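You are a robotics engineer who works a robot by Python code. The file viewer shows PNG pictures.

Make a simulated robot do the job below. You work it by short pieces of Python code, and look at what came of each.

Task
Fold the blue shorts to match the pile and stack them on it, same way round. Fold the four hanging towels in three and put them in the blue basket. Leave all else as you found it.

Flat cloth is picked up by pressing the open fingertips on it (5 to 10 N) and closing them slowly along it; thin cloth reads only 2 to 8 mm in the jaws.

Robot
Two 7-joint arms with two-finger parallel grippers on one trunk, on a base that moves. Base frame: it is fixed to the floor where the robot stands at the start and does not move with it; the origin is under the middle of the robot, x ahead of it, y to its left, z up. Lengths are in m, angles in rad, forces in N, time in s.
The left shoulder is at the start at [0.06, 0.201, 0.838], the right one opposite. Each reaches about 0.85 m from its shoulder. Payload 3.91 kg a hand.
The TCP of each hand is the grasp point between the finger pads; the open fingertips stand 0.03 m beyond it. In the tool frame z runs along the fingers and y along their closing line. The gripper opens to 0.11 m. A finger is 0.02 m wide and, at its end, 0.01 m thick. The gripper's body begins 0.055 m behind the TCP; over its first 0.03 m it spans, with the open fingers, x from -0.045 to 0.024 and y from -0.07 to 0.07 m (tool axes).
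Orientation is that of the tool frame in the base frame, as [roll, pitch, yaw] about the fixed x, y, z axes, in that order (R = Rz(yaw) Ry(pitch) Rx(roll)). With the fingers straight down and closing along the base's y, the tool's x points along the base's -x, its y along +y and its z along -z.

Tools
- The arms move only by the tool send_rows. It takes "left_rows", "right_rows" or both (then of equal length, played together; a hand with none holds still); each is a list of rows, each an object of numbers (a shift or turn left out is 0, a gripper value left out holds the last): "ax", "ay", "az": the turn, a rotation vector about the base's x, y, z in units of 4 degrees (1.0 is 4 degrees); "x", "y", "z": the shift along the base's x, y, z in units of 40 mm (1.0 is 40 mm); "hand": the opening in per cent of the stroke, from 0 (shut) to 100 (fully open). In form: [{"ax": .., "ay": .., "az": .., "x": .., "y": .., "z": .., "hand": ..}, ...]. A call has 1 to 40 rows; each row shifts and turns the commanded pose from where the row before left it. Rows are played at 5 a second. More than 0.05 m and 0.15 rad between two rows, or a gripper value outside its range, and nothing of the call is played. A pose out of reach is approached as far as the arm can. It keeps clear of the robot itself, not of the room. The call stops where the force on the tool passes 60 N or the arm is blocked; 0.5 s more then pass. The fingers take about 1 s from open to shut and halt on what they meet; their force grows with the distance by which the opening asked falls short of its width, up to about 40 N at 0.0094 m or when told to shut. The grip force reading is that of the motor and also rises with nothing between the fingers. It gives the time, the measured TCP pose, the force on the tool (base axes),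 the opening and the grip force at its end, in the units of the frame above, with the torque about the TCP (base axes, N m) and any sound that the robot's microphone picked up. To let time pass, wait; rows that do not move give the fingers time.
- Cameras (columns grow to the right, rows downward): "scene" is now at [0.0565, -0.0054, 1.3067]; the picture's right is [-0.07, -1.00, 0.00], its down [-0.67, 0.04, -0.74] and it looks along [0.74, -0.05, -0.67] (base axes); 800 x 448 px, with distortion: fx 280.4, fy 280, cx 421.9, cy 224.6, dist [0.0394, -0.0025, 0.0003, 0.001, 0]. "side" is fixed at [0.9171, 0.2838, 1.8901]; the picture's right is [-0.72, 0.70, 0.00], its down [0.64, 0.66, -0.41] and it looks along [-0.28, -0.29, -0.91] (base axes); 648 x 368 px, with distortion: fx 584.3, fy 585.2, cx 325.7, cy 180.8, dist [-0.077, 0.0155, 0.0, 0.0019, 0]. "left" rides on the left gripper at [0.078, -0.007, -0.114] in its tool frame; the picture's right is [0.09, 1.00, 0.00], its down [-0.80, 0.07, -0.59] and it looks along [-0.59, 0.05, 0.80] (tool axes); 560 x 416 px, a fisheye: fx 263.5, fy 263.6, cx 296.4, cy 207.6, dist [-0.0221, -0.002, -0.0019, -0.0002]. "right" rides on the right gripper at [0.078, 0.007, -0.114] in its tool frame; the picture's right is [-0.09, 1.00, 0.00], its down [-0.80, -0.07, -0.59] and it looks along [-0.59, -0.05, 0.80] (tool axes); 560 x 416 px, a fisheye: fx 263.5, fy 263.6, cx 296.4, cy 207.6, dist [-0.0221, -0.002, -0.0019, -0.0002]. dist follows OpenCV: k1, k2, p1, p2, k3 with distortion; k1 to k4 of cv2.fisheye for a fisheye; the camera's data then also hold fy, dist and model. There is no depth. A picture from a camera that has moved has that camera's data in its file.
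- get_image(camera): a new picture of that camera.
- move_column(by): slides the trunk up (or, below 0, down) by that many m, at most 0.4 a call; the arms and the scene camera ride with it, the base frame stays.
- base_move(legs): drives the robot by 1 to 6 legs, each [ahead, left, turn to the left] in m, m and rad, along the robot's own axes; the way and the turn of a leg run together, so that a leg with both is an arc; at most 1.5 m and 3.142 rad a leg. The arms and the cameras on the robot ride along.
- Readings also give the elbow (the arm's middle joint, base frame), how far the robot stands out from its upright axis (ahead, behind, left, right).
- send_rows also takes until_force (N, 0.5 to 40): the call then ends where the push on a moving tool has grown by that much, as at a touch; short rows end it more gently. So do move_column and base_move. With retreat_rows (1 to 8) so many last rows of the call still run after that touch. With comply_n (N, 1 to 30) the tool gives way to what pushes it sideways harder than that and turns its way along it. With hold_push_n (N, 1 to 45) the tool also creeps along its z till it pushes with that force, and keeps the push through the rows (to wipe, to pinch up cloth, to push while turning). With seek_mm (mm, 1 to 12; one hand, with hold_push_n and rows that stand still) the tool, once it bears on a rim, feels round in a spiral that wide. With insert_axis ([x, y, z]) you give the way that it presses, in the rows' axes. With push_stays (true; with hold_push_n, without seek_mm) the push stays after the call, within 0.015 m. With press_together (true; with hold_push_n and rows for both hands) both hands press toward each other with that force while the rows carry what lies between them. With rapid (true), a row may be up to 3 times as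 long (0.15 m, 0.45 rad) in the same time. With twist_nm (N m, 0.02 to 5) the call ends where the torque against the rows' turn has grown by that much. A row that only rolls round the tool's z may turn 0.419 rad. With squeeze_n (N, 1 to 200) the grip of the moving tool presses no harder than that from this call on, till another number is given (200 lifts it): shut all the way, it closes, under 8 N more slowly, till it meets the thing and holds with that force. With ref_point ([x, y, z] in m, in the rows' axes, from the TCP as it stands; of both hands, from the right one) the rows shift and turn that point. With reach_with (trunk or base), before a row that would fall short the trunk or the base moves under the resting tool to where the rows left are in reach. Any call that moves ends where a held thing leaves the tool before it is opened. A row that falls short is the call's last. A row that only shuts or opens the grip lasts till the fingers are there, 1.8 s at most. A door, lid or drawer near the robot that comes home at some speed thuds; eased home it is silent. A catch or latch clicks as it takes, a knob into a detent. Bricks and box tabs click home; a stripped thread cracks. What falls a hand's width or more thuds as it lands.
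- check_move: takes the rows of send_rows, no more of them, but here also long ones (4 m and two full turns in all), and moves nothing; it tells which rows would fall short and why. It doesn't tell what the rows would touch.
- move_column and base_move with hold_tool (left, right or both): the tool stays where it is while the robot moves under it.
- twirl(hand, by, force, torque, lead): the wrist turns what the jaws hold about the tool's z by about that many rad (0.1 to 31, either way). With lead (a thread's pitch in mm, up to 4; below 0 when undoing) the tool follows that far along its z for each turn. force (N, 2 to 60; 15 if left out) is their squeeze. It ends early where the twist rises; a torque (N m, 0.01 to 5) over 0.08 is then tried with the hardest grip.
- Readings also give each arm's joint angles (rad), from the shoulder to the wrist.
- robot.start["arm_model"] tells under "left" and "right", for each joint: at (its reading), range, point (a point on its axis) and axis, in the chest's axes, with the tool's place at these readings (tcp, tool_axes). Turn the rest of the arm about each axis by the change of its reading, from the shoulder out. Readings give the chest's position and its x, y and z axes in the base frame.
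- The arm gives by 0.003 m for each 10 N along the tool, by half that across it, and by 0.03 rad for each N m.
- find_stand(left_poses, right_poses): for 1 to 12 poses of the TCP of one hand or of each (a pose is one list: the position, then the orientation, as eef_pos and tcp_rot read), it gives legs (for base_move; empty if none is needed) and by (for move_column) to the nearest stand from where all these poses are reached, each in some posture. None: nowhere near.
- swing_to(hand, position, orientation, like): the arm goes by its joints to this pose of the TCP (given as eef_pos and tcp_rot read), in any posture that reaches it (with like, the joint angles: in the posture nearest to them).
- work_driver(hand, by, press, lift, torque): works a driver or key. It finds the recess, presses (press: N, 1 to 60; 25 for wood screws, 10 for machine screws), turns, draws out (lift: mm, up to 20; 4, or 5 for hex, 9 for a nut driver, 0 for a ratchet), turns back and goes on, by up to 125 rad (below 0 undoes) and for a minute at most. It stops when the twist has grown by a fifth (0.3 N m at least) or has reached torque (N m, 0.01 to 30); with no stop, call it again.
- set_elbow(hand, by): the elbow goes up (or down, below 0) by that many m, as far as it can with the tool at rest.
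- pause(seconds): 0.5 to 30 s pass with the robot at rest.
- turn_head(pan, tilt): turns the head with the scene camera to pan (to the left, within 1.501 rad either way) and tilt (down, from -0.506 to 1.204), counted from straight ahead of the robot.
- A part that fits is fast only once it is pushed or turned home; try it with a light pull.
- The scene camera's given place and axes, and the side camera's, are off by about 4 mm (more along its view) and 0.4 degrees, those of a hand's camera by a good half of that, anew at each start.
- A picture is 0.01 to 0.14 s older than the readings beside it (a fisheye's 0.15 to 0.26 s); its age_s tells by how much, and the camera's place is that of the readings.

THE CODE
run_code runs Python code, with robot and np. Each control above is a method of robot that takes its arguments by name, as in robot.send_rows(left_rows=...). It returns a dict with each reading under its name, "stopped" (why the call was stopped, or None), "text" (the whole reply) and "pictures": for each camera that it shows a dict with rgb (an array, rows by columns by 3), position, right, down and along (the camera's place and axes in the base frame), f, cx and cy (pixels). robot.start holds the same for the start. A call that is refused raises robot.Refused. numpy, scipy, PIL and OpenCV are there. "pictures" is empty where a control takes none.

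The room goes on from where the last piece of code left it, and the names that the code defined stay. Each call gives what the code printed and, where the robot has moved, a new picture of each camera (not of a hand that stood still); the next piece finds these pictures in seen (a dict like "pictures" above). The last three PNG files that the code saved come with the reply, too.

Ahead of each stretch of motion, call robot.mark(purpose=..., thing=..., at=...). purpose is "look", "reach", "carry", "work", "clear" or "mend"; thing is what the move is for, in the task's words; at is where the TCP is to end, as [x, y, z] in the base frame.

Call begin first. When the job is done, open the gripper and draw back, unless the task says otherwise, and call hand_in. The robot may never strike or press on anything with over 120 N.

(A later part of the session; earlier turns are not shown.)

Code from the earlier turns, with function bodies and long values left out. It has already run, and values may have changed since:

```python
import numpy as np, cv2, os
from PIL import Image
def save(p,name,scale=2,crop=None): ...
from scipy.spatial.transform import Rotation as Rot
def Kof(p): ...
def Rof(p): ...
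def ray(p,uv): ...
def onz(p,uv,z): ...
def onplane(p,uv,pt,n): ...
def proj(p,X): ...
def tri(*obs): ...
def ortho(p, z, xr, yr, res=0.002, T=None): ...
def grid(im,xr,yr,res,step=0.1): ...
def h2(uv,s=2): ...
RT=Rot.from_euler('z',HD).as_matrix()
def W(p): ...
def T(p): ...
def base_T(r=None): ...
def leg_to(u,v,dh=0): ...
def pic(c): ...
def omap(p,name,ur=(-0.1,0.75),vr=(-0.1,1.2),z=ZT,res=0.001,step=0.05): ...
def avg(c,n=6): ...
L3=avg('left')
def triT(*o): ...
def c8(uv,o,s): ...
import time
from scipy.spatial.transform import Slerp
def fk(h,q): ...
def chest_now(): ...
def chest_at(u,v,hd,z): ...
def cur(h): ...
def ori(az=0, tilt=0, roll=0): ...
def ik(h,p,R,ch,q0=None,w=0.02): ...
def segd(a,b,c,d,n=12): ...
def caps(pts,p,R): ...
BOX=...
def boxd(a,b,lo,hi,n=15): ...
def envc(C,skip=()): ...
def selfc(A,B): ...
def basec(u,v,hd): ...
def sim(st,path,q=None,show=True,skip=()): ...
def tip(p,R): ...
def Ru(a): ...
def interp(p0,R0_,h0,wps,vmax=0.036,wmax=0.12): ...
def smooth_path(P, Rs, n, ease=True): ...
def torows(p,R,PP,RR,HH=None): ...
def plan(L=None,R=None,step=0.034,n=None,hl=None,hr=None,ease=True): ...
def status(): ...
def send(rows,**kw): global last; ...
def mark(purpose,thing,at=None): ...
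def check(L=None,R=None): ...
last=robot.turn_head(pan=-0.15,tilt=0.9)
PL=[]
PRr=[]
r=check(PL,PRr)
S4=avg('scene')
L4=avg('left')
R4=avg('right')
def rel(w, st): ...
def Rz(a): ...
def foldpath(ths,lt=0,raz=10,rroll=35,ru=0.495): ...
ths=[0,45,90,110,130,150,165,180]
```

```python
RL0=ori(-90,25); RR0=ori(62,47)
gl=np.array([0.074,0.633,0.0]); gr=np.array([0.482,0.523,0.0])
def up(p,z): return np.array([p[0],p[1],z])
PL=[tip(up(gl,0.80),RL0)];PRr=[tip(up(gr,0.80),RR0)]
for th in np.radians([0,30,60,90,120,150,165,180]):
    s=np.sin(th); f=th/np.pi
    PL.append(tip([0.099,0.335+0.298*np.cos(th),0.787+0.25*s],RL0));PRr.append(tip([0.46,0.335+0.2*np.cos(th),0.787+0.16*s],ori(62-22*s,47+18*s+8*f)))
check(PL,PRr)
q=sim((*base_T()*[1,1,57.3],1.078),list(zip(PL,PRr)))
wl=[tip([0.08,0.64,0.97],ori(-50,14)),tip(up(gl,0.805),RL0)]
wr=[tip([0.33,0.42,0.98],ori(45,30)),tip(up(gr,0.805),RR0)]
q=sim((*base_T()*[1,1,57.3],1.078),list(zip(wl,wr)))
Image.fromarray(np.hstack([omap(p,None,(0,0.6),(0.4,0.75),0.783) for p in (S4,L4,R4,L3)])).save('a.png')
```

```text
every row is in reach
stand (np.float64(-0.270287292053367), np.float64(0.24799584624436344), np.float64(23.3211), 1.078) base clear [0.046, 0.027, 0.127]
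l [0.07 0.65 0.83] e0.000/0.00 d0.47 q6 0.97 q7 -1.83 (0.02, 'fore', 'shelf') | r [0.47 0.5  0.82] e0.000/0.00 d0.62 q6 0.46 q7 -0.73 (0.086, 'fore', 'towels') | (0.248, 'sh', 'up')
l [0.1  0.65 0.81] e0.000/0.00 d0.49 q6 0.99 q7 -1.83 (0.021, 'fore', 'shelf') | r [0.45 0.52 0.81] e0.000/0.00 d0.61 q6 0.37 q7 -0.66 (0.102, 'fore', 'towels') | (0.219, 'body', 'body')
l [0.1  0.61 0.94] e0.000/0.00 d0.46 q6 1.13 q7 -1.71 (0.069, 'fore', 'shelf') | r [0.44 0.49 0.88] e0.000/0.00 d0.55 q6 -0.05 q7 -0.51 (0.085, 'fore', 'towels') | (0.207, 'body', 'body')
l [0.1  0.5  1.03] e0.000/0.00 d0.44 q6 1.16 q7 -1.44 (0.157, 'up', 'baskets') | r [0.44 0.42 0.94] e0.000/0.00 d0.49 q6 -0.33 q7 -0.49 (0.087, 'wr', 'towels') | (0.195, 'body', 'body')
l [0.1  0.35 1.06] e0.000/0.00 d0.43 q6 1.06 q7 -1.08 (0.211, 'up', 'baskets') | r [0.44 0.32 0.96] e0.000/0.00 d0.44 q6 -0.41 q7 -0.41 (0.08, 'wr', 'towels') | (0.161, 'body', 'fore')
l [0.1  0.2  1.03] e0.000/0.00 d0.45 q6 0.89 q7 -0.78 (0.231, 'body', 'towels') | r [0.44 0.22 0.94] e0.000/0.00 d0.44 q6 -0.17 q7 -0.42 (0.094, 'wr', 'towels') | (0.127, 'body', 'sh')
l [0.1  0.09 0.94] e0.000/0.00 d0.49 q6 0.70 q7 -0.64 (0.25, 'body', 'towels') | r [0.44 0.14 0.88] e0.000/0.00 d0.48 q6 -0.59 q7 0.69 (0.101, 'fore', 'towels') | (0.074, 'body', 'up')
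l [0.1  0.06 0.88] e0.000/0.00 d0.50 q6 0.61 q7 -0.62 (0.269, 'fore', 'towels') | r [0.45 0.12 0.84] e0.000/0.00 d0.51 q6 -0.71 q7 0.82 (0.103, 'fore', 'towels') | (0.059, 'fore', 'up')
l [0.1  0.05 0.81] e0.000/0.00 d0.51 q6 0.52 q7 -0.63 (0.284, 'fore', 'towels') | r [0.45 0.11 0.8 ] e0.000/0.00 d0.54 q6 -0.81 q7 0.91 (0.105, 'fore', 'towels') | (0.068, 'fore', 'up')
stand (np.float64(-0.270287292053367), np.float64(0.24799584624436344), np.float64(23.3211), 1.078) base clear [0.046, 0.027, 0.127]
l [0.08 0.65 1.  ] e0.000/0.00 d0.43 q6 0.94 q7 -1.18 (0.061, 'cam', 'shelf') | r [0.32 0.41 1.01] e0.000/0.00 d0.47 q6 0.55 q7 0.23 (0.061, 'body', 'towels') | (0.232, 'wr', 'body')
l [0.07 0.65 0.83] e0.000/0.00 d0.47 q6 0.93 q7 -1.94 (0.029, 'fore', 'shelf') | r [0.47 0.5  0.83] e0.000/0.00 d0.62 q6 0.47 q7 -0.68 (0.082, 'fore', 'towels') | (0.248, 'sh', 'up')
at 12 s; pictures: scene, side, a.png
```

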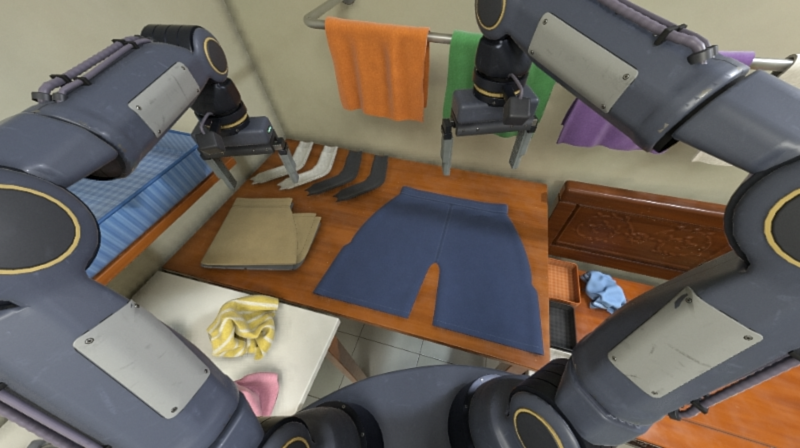

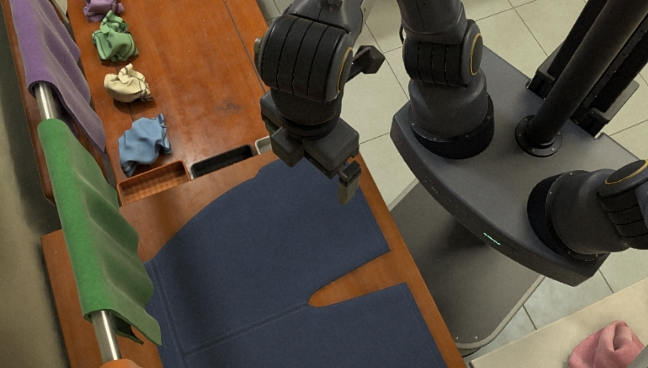

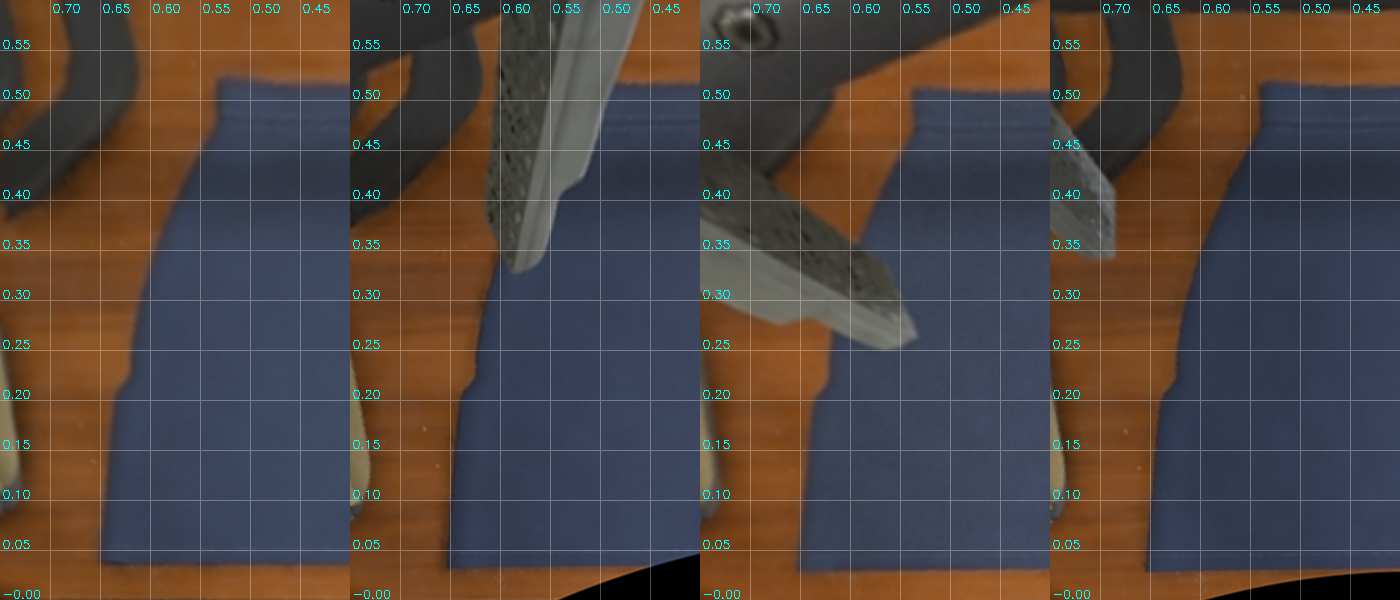

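```python
RL0=ori(-90,15); RR0=ori(68,46)
gl=np.array([0.073,0.635,0.0]); gr=np.array([0.477,0.528,0.0])
wl=[tip([0.08,0.64,0.97],ori(-45,8)),tip(up(gl,0.805),RL0)]
wr=[tip([0.31,0.42,0.97],ori(48,30)),tip(up(gr,0.805),RR0)]
rows=plan(wl,wr,hl=46,hr=46)
c=robot.check_move(**rows); print(c['text'],len(rows['left_rows']))
if 'every row' in c['text']:
    mark('reach','blue shorts',wl[-1][0]); t0=time.time(); send(rows); print(time.time()-t0); status()
```

```text
every row is in reach 20
2.009319543838501
t=17.2 stopped=None base=[-0.27   0.248 23.321] chestz=1.078
 left tip=[0.0716 0.634  0.8056] dir=[-0.   -0.26 -0.97] F=[-0.8  0.4  0.1] open=0.0511 grip=0.1 q=[ 0.37  0.83  0.26  1.68 -0.45  0.78 -1.81] elbow=[-0.14  0.7   1.26] env=(0.063, 'fore', 'shelf')
 right tip=[0.4763 0.5273 0.8058] dir=[ 0.27  0.67 -0.69] F=[-0.2  1.5 -1.3] open=0.0504 grip=0.0 q=[ 0.19  1.53  0.7   0.62 -0.57  0.56 -0.78] elbow=[0.2  0.16 1.07] env=(0.075, 'fore', 'towels')
 self=(0.248, 'sh', 'up') ["left joints allow a turn about the tool's z of: [1.571, -5.934]", "right joints allow a turn about the tool's z of: [4.189, -2.269]"]
at 17 s; pictures: scene, right, left, side
```

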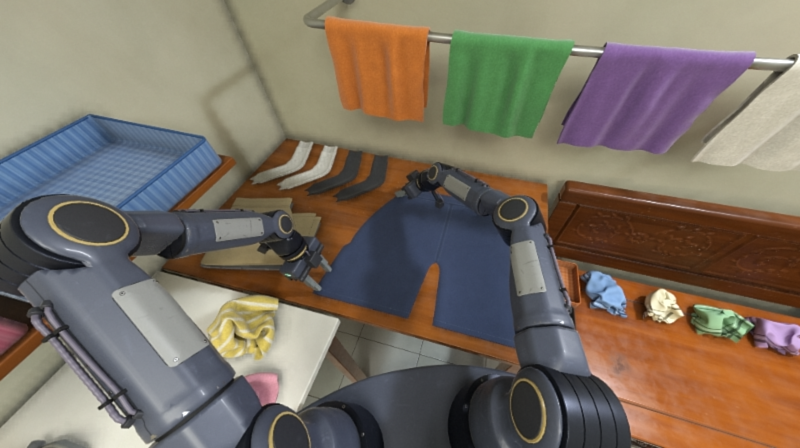

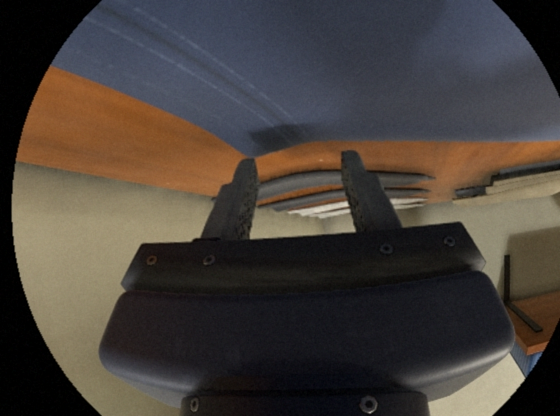

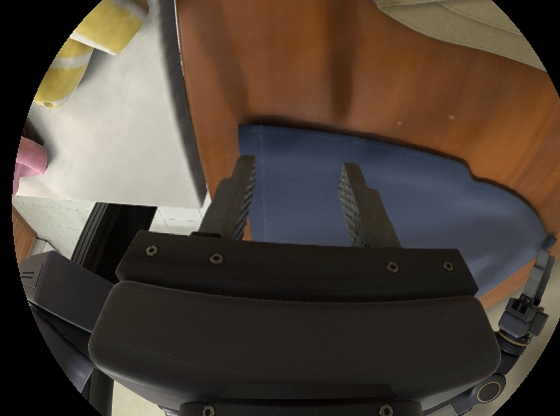

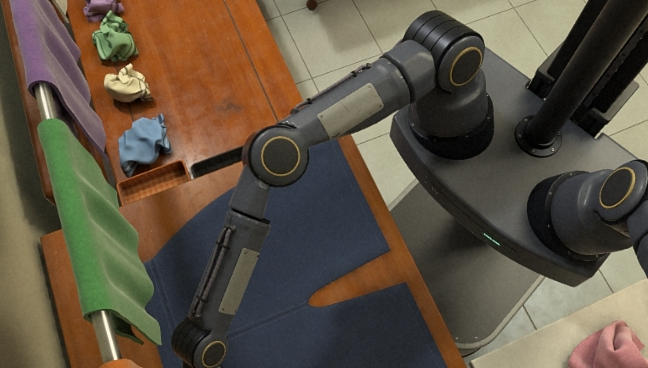

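```python
def Tz(h): p,R=cur(h); return (p+0.03*R[:,2])
def Fz(h): return last[h+'_wrist_force'][2]
print(T(onz(seen['left'],(239,124),0.783)),T(onz(seen['right'],(258,156),0.783)))
def dz(d,n=1): return [dict(z=d/n/0.04) for _ in range(n)]
mark('reach','blue shorts',up(gl,0.81))
f0={h:Fz(h) for h in ('left','right')}
send({'left_rows':dz(-0.03,10),'right_rows':dz(-0.03,10)},until_force=5); status()
```

```text
[0.0321 0.6511 0.783 ] [0.5142 0.5428 0.783 ]
t=19.4 stopped=stopped in row 8 (right hand): the force on the tool changed by as much as was asked; the commanded pose now lies on the row's line, as far along as the tool got base=[-0.27   0.248 23.321] chestz=1.078
 left tip=[0.0719 0.6346 0.7863] dir=[-0.   -0.26 -0.97] F=[-0.8  0.4  0.4] open=0.0511 grip=0.1 q=[ 0.38  0.87  0.24  1.67 -0.47  0.75 -1.81] elbow=[-0.14  0.71  1.25] env=(0.06, 'fore', 'shelf')
 right tip=[0.4769 0.5278 0.7898] dir=[ 0.27  0.67 -0.69] F=[-0.9  1.3  0.9] open=0.0504 grip=0.0 q=[ 0.19  1.57  0.71  0.59 -0.57  0.56 -0.83] elbow=[0.2  0.17 1.06] env=(0.09, 'fore', 'towels')
 self=(0.248, 'sh', 'up') ["left joints allow a turn about the tool's z of: [1.571, -5.934]", "right joints allow a turn about the tool's z of: [4.189, -2.269]", "stopped in row 8 (right hand): the force on the tool changed by as much as was asked; the commanded pose now lies on the row's line, as far along as the tool got"]
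at 19 s; pictures: scene, right, left, side
```

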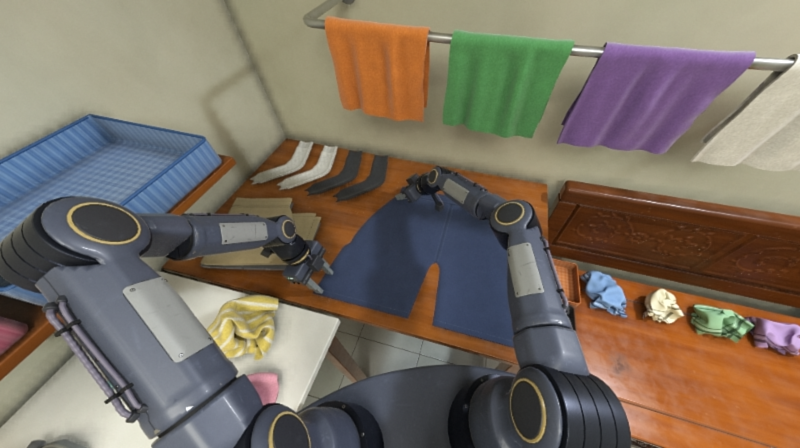

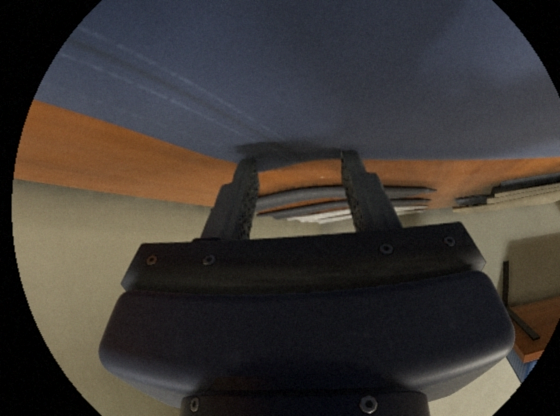

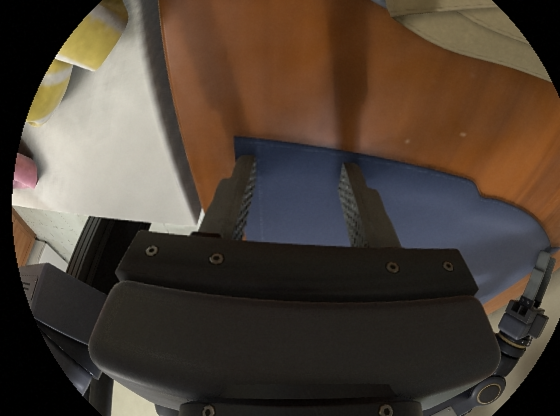

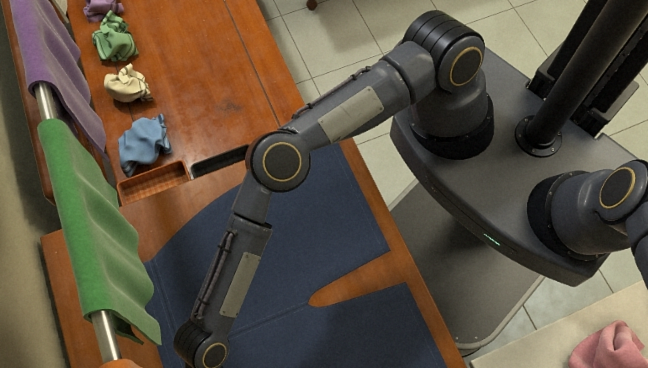

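```python
def press(hands,f0,F=7,k=3500,tries=4,maxd=0.003):
    for i in range(tries):
        e={h:F-(Fz(h)-f0[h]) for h in hands}
        if all(abs(x)<2 for x in e.values()): break
        send({h+'_rows':dz(-float(np.clip(e[h]/k if e[h]<F-0.8 else maxd,-0.002,maxd)) if abs(e[h])>=1.5 else 0) for h in hands})
        print({h:(round(Tz(h)[2],4),round(Fz(h)-f0[h],1)) for h in hands})
press(('left','right'),f0); status()
```

```text
{'left': (np.float64(0.7848), 3.2), 'right': (np.float64(0.7896), 4.2)}
{'left': (np.float64(0.7845), 8.2), 'right': (np.float64(0.7894), 5.6)}
t=20.2 stopped=None base=[-0.27   0.248 23.321] chestz=1.078
 left tip=[0.0719 0.6346 0.7845] dir=[-0.   -0.26 -0.97] F=[-0.9 -0.   8.3] open=0.0511 grip=0.1 q=[ 0.38  0.88  0.24  1.67 -0.47  0.74 -1.81] elbow=[-0.14  0.71  1.25] env=(0.06, 'fore', 'shelf')
 right tip=[0.4766 0.5278 0.7894] dir=[ 0.28  0.67 -0.69] F=[-0.2  0.9  4.3] open=0.0504 grip=0.2 q=[ 0.19  1.57  0.71  0.59 -0.57  0.55 -0.83] elbow=[0.2  0.17 1.06] env=(0.09, 'fore', 'towels')
 self=(0.248, 'sh', 'up') ["left joints allow a turn about the tool's z of: [1.571, -5.934]", "right joints allow a turn about the tool's z of: [4.189, -2.269]"]
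at 20 s; pictures: scene, side
```

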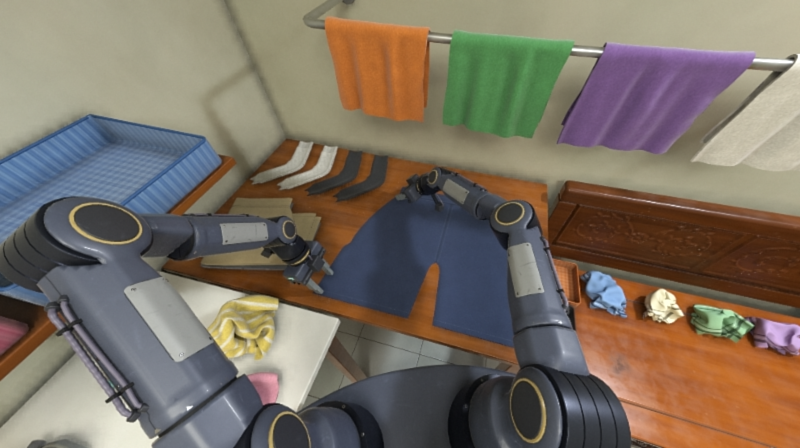

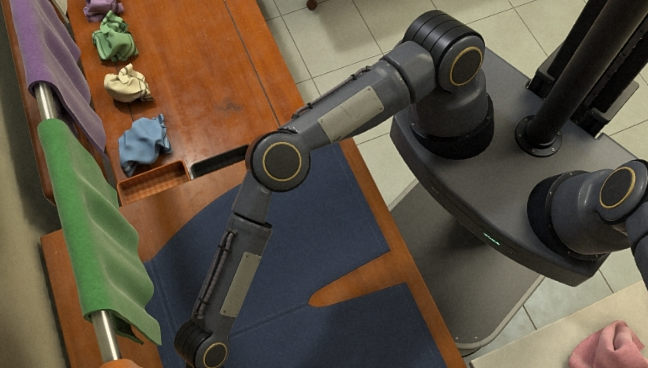

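```python
def close_rows(h,shift,n=8,dzz=0):
    h0=last[h+'_opening']/0.11*100; d=RT@np.array([shift[0],shift[1],dzz])/n/0.04
    return [dict(x=float(d[0]),y=float(d[1]),z=float(d[2]),hand=float(h0*(1-(i+1)/n))) for i in range(n)]+[dict(hand=0.0)]*2
mark('work','blue shorts',cur('left')[0]+[0.022,0,0])
send({'left_rows':close_rows('left',(0.022,0)),'right_rows':close_rows('right',(-0.0204,0.0083),dzz=-0.0005)}); status()
save(pic('left'),'a.png',3,(150,60,450,260)); save(pic('right'),'b.png',3,(150,60,450,260))
```

```text
t=22.8 stopped=None base=[-0.27   0.248 23.321] chestz=1.078
 left tip=[0.0933 0.6343 0.7847] dir=[-0.01 -0.26 -0.97] F=[-2.4 -0.3  6.5] open=0.0047 grip=12.5 q=[ 0.35  0.92  0.24  1.58 -0.46  0.8  -1.8 ] elbow=[-0.12  0.7   1.24] env=(0.061, 'fore', 'shelf')
 right tip=[0.4569 0.5354 0.7898] dir=[ 0.28  0.67 -0.69] F=[ 0.6 -0.3  5.9] open=0.0043 grip=39.8 q=[ 0.2   1.52  0.65  0.72 -0.58  0.46 -0.74] elbow=[0.2  0.16 1.07] env=(0.094, 'fore', 'towels')
 self=(0.218, 'body', 'body') ["left joints allow a turn about the tool's z of: [1.571, -5.934]", "right joints allow a turn about the tool's z of: [4.363, -2.443]"]
at 23 s; pictures: scene, right, left, side, a.png, b.png
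```

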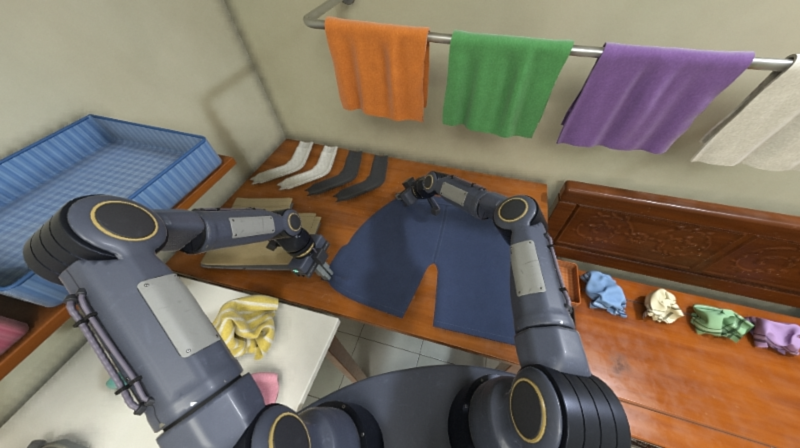

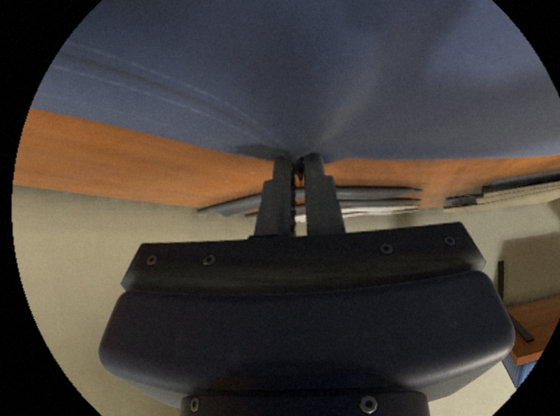

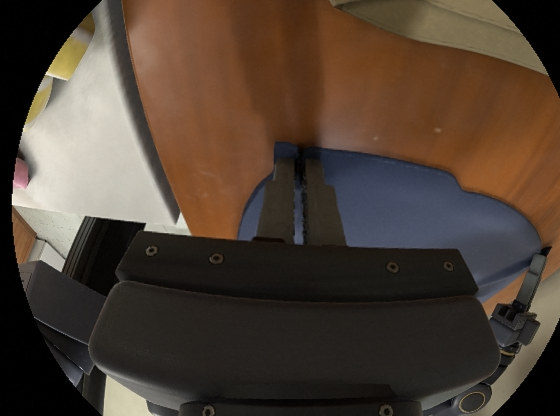

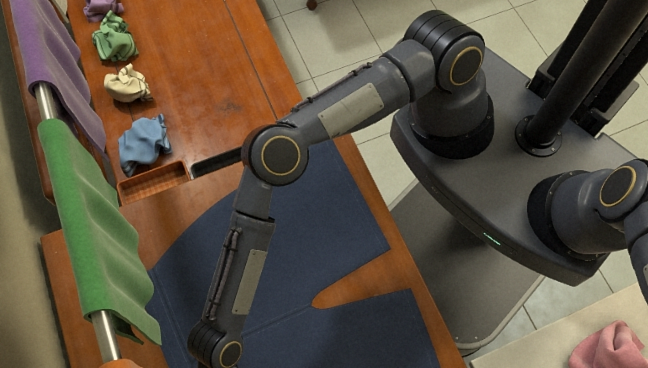

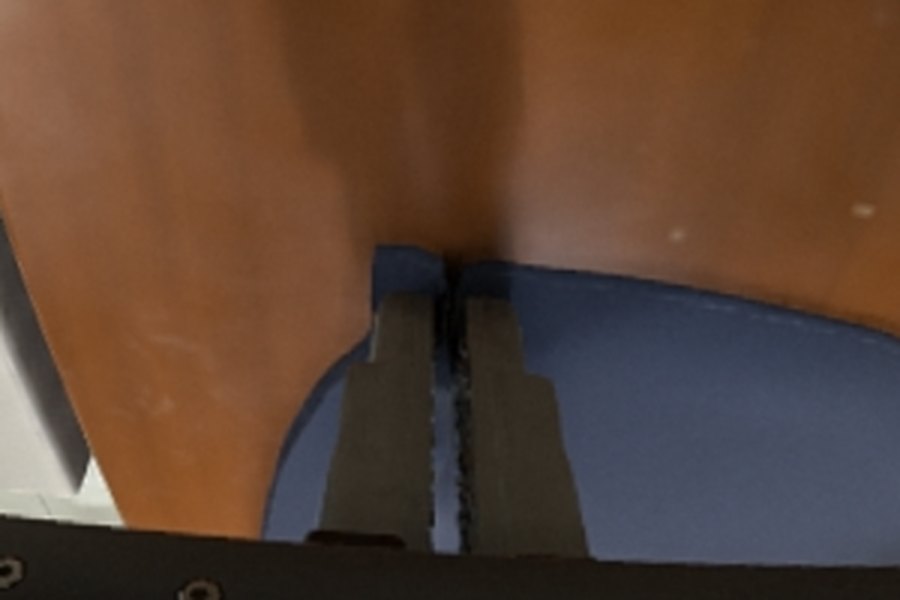

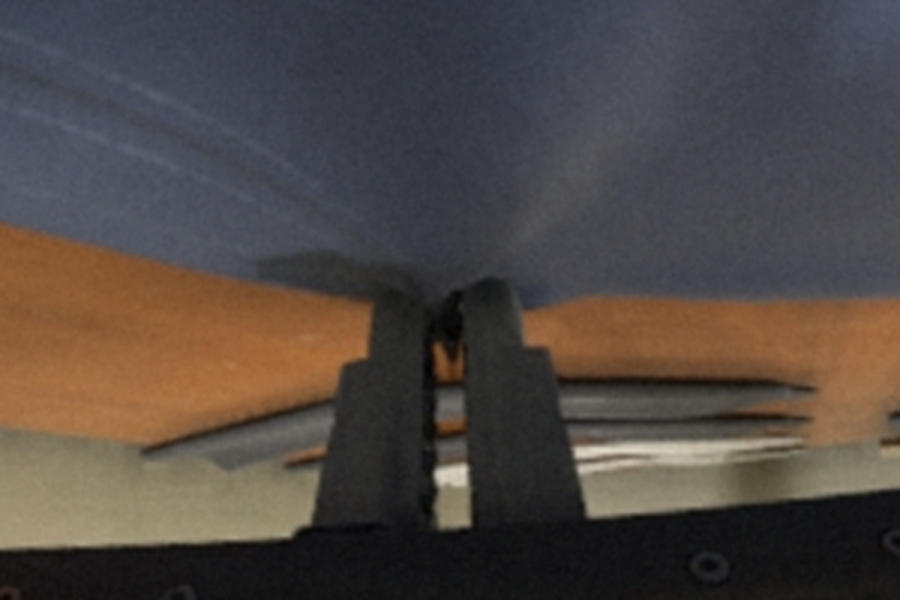

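```python
def fold1(ths):
    PL=[];PR=[]
    for th in np.radians(ths):
        s=np.sin(th); f=th/np.pi; c=np.cos(th)
        PL.append(tip([0.093,0.335+0.296*c*(1-0.12*s*s),0.787+0.255*s],ori(-90,15+10*min(1,2*f))))
        PR.append(tip([0.457,0.335+0.198*c*(1-0.12*s*s),0.792+0.16*s],ori(68-22*s,46+18*s)))
    return PL,PR
a,b=fold1([15,35,60,90]); rows=plan(a,b,step=0.025)
c=robot.check_move(**rows); print(c['text'],len(rows['left_rows']))
mark('work','blue shorts',a[-1][0]); send(rows); status()
save(pic('scene'),'a.png',3,(250,100,620,400)); save(pic('side'),'b.png',2)
```

```text
every row is in reach 19
t=27.5 stopped=None base=[-0.27   0.248 23.321] chestz=1.078
 left tip=[0.0939 0.3347 1.0396] dir=[ 0.   -0.42 -0.91] F=[-0.6  0.5  0.1] open=0.0047 grip=11.4 q=[-0.18  0.56  0.54  1.73 -0.15  1.02 -1.18] elbow=[-0.16  0.59  1.36] env=(0.237, 'body', 'towels')
 right tip=[0.4557 0.3357 0.9479] dir=[ 0.62  0.65 -0.44] F=[-1.   2.1 -2.2] open=0.0043 grip=39.8 q=[ 0.57  0.86  0.54  1.61 -0.6  -0.18 -0.35] elbow=[ 0.15 -0.01  1.24] env=(0.063, 'wr', 'towels')
 self=(0.177, 'body', 'fore') ["left joints allow a turn about the tool's z of: [2.618, -5.236]", "right joints allow a turn about the tool's z of: [6.283, -4.014]"]
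at 28 s; pictures: scene, right, left, side, a.png, b.png
```

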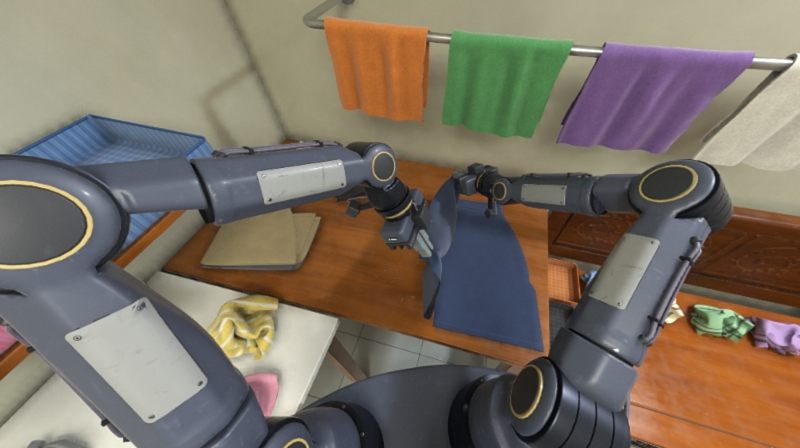

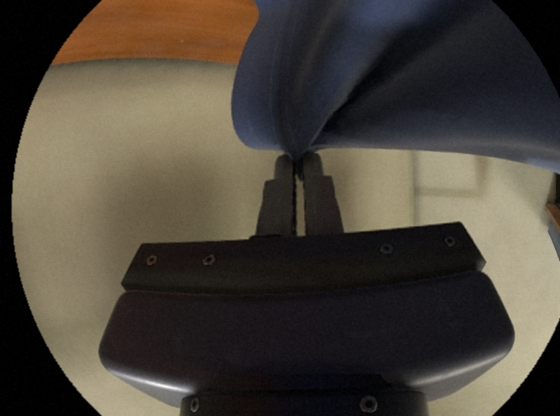

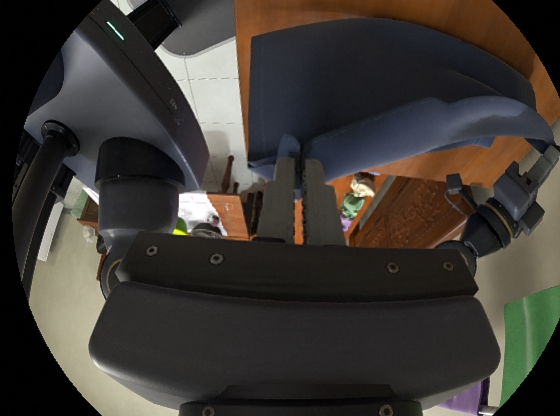

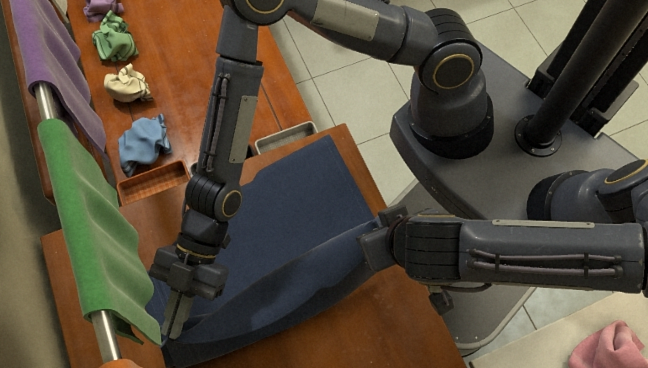

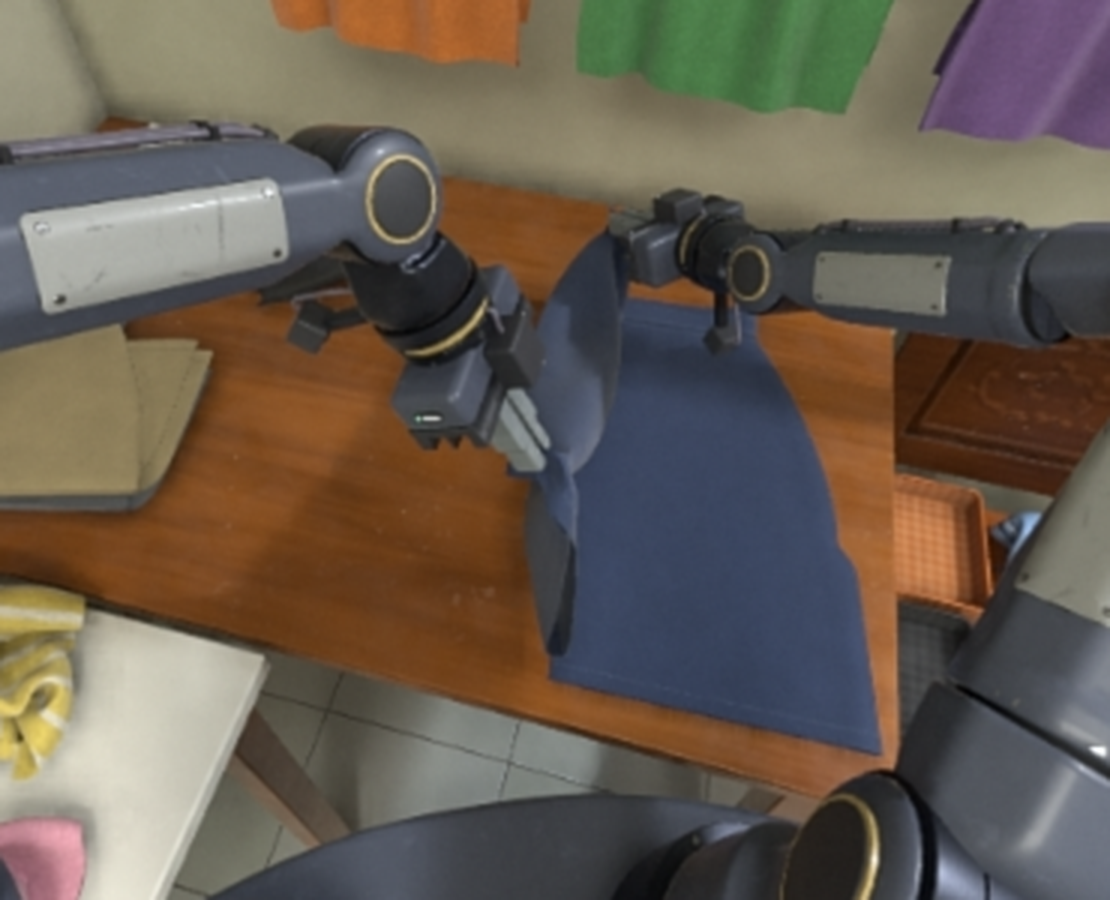

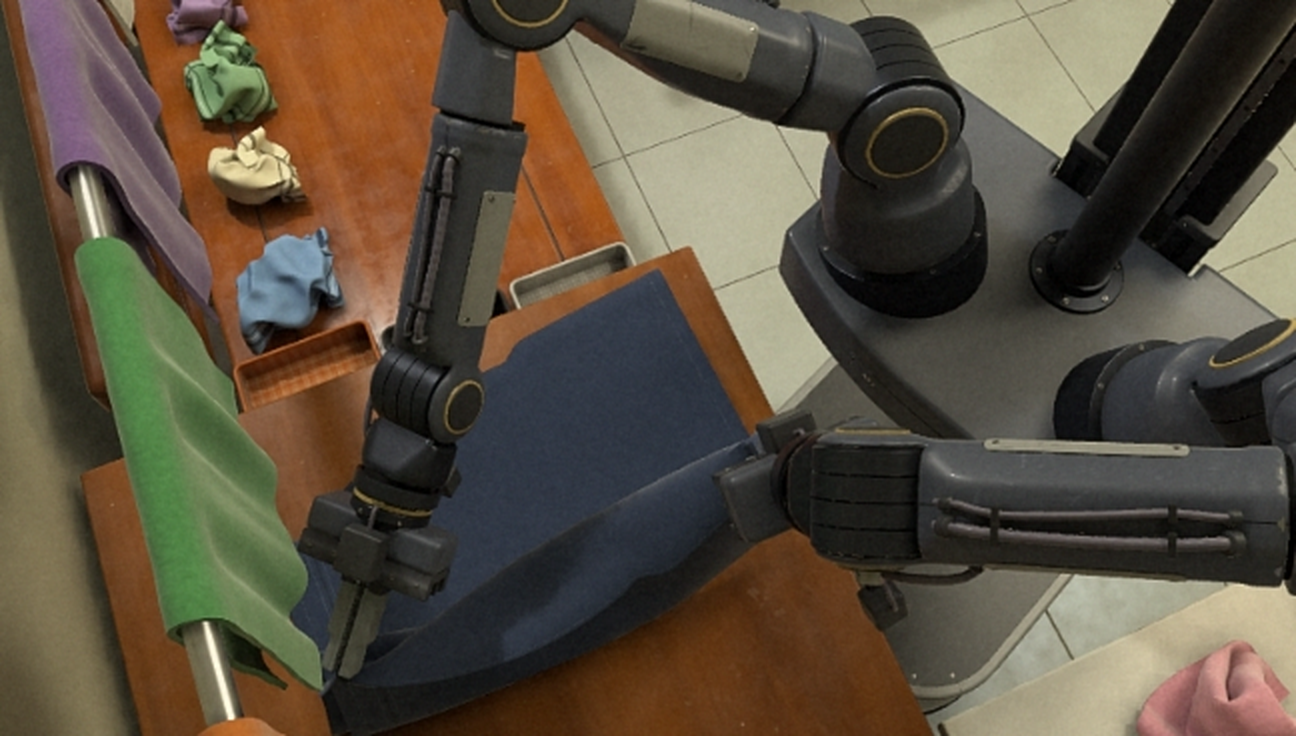

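```python
Image.fromarray(np.hstack([omap(p,None,(-0.02,0.6),(-0.05,0.45),0.783) for p in (seen['side'],seen['scene'])])).save('a.png')
a,b=fold1([115,140,160,172,180]); check(a,b)
```

```text
every row is in reach
at 29 s; pictures: scene, side, a.png
```

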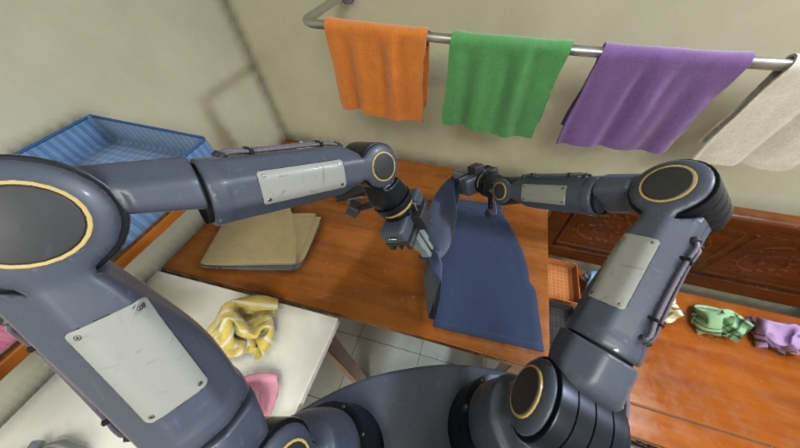

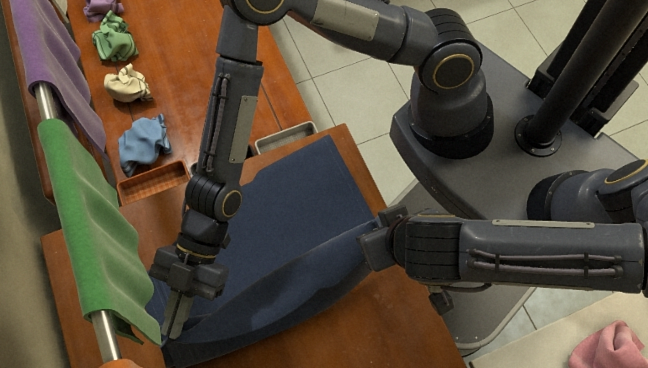

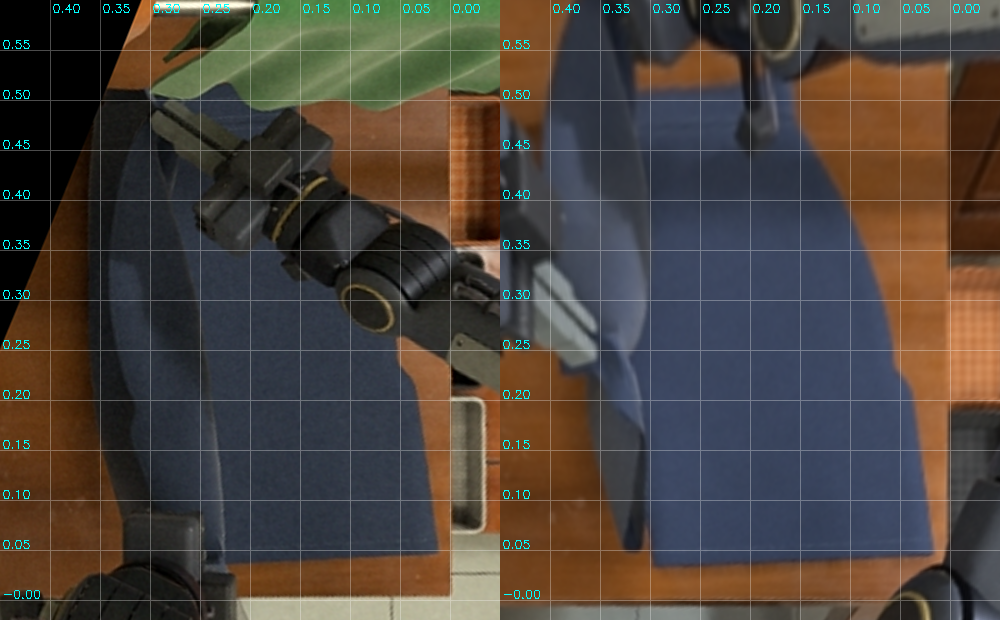

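```python
a,b=fold1([115,140,160,173])
a=[(p+np.array([0.008,0.002,0])*(i+1)/4,R) for i,(p,R) in enumerate(a)]
b=[(p+np.array([0.001,0.022,0])*(i+1)/4,R) for i,(p,R) in enumerate(b)]
rows=plan(a,b,step=0.022); c=robot.check_move(**rows); print(c['text'],len(rows['left_rows']))
mark('work','blue shorts',a[-1][0]); send(rows); status()
Image.fromarray(np.hstack([omap(pic(c),None,(-0.02,0.6),(-0.05,0.45),0.79) for c in ('side','scene','left')])).save('a.png')
```

```text
every row is in reach 20
t=33.4 stopped=None base=[-0.27   0.248 23.321] chestz=1.078
 left tip=[0.1004 0.0441 0.818 ] dir=[ 0.   -0.42 -0.91] F=[-0.9  0.5  0.5] open=0.0047 grip=12.7 q=[-0.83  1.35  0.34  1.38 -0.35  0.51 -0.73] elbow=[-0.01  0.36  1.23] env=(0.276, 'fore', 'towels')
 right tip=[0.4585 0.1606 0.8115] dir=[ 0.31  0.68 -0.67] F=[-0.2  1.5 -1. ] open=0.0043 grip=40.1 q=[ 1.15  1.35  1.21  1.22 -0.86  0.75 -1.05] elbow=[ 0.11 -0.14  1.04] env=(0.09, 'fore', 'towels')
 self=(0.083, 'fore', 'up') ["left joints allow a turn about the tool's z of: [2.793, -4.712]", "right joints allow a turn about the tool's z of: [5.061, -2.094]"]
at 33 s; pictures: scene, right, left, side, a.png
```

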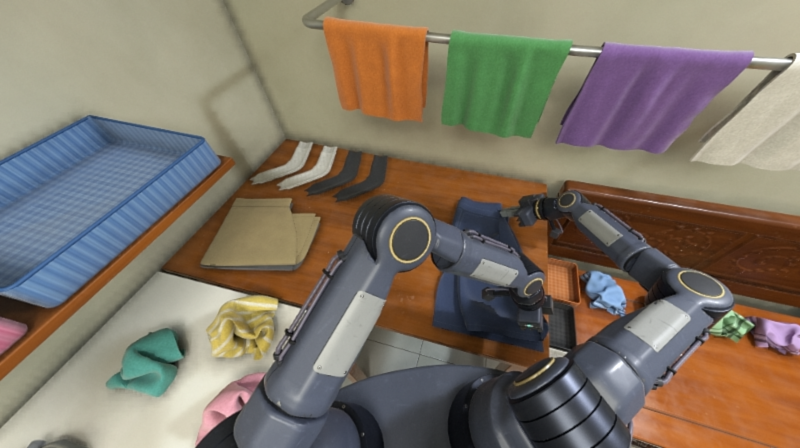

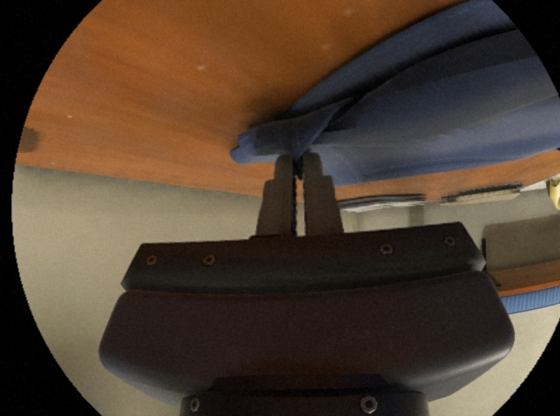

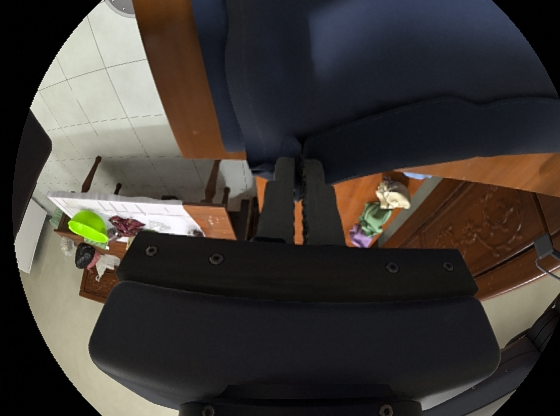

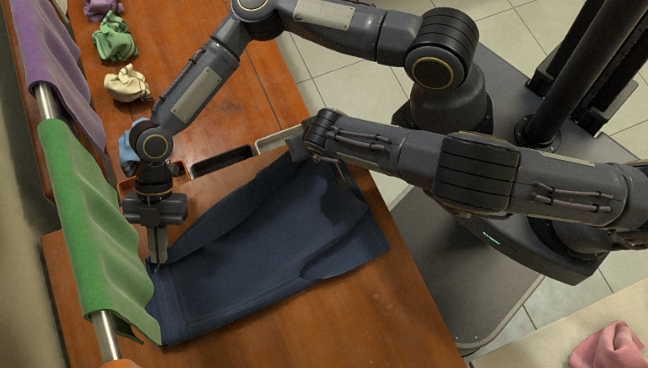

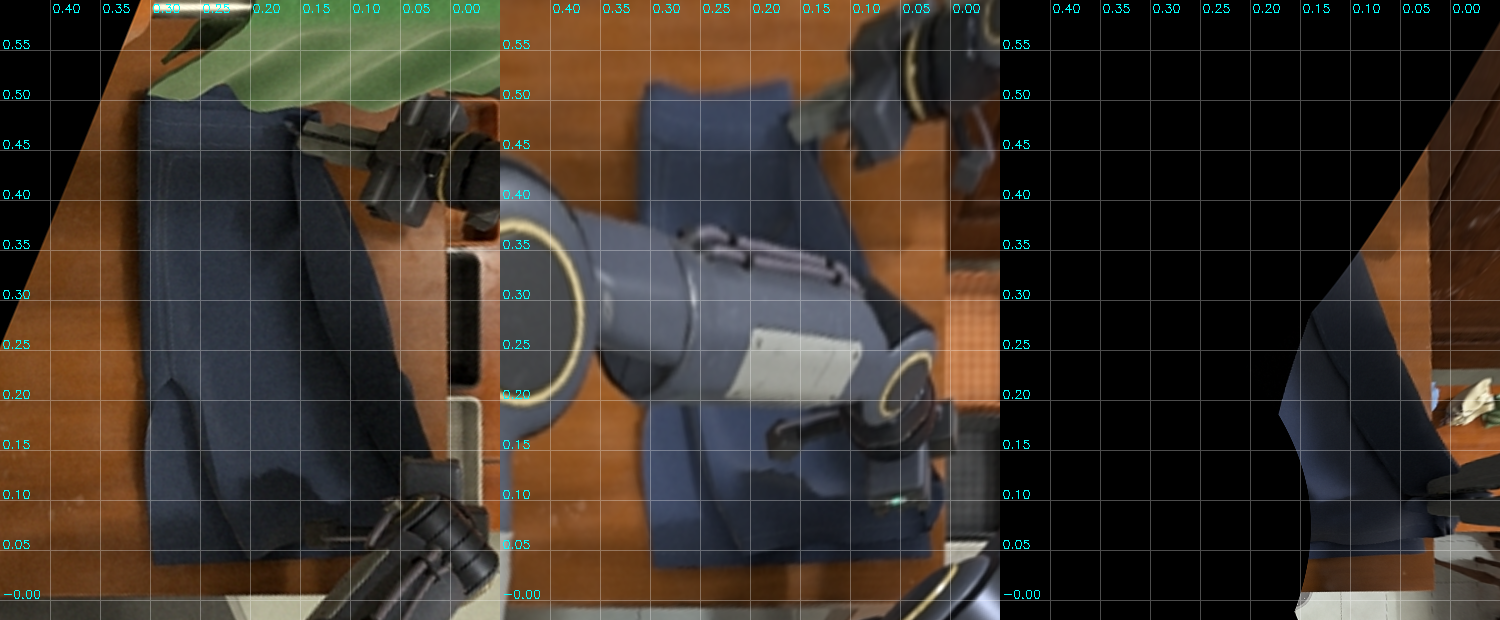

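```python
def bright(im,g=0.55): return (255*(np.asarray(im)/255.)**g).astype(np.uint8)
D5=avg('side');L5=avg('left');R5=avg('right')
save(bright(D5['rgb']),'a.png',4.5,(130,110,410,360))
save(bright(L5['rgb']),'b.png',3.5,(180,0,560,240))
save(bright(R5['rgb']),'c.png',3.5,(200,0,560,240))
```

```text
at 33 s; pictures: a.png, b.png, c.png
```

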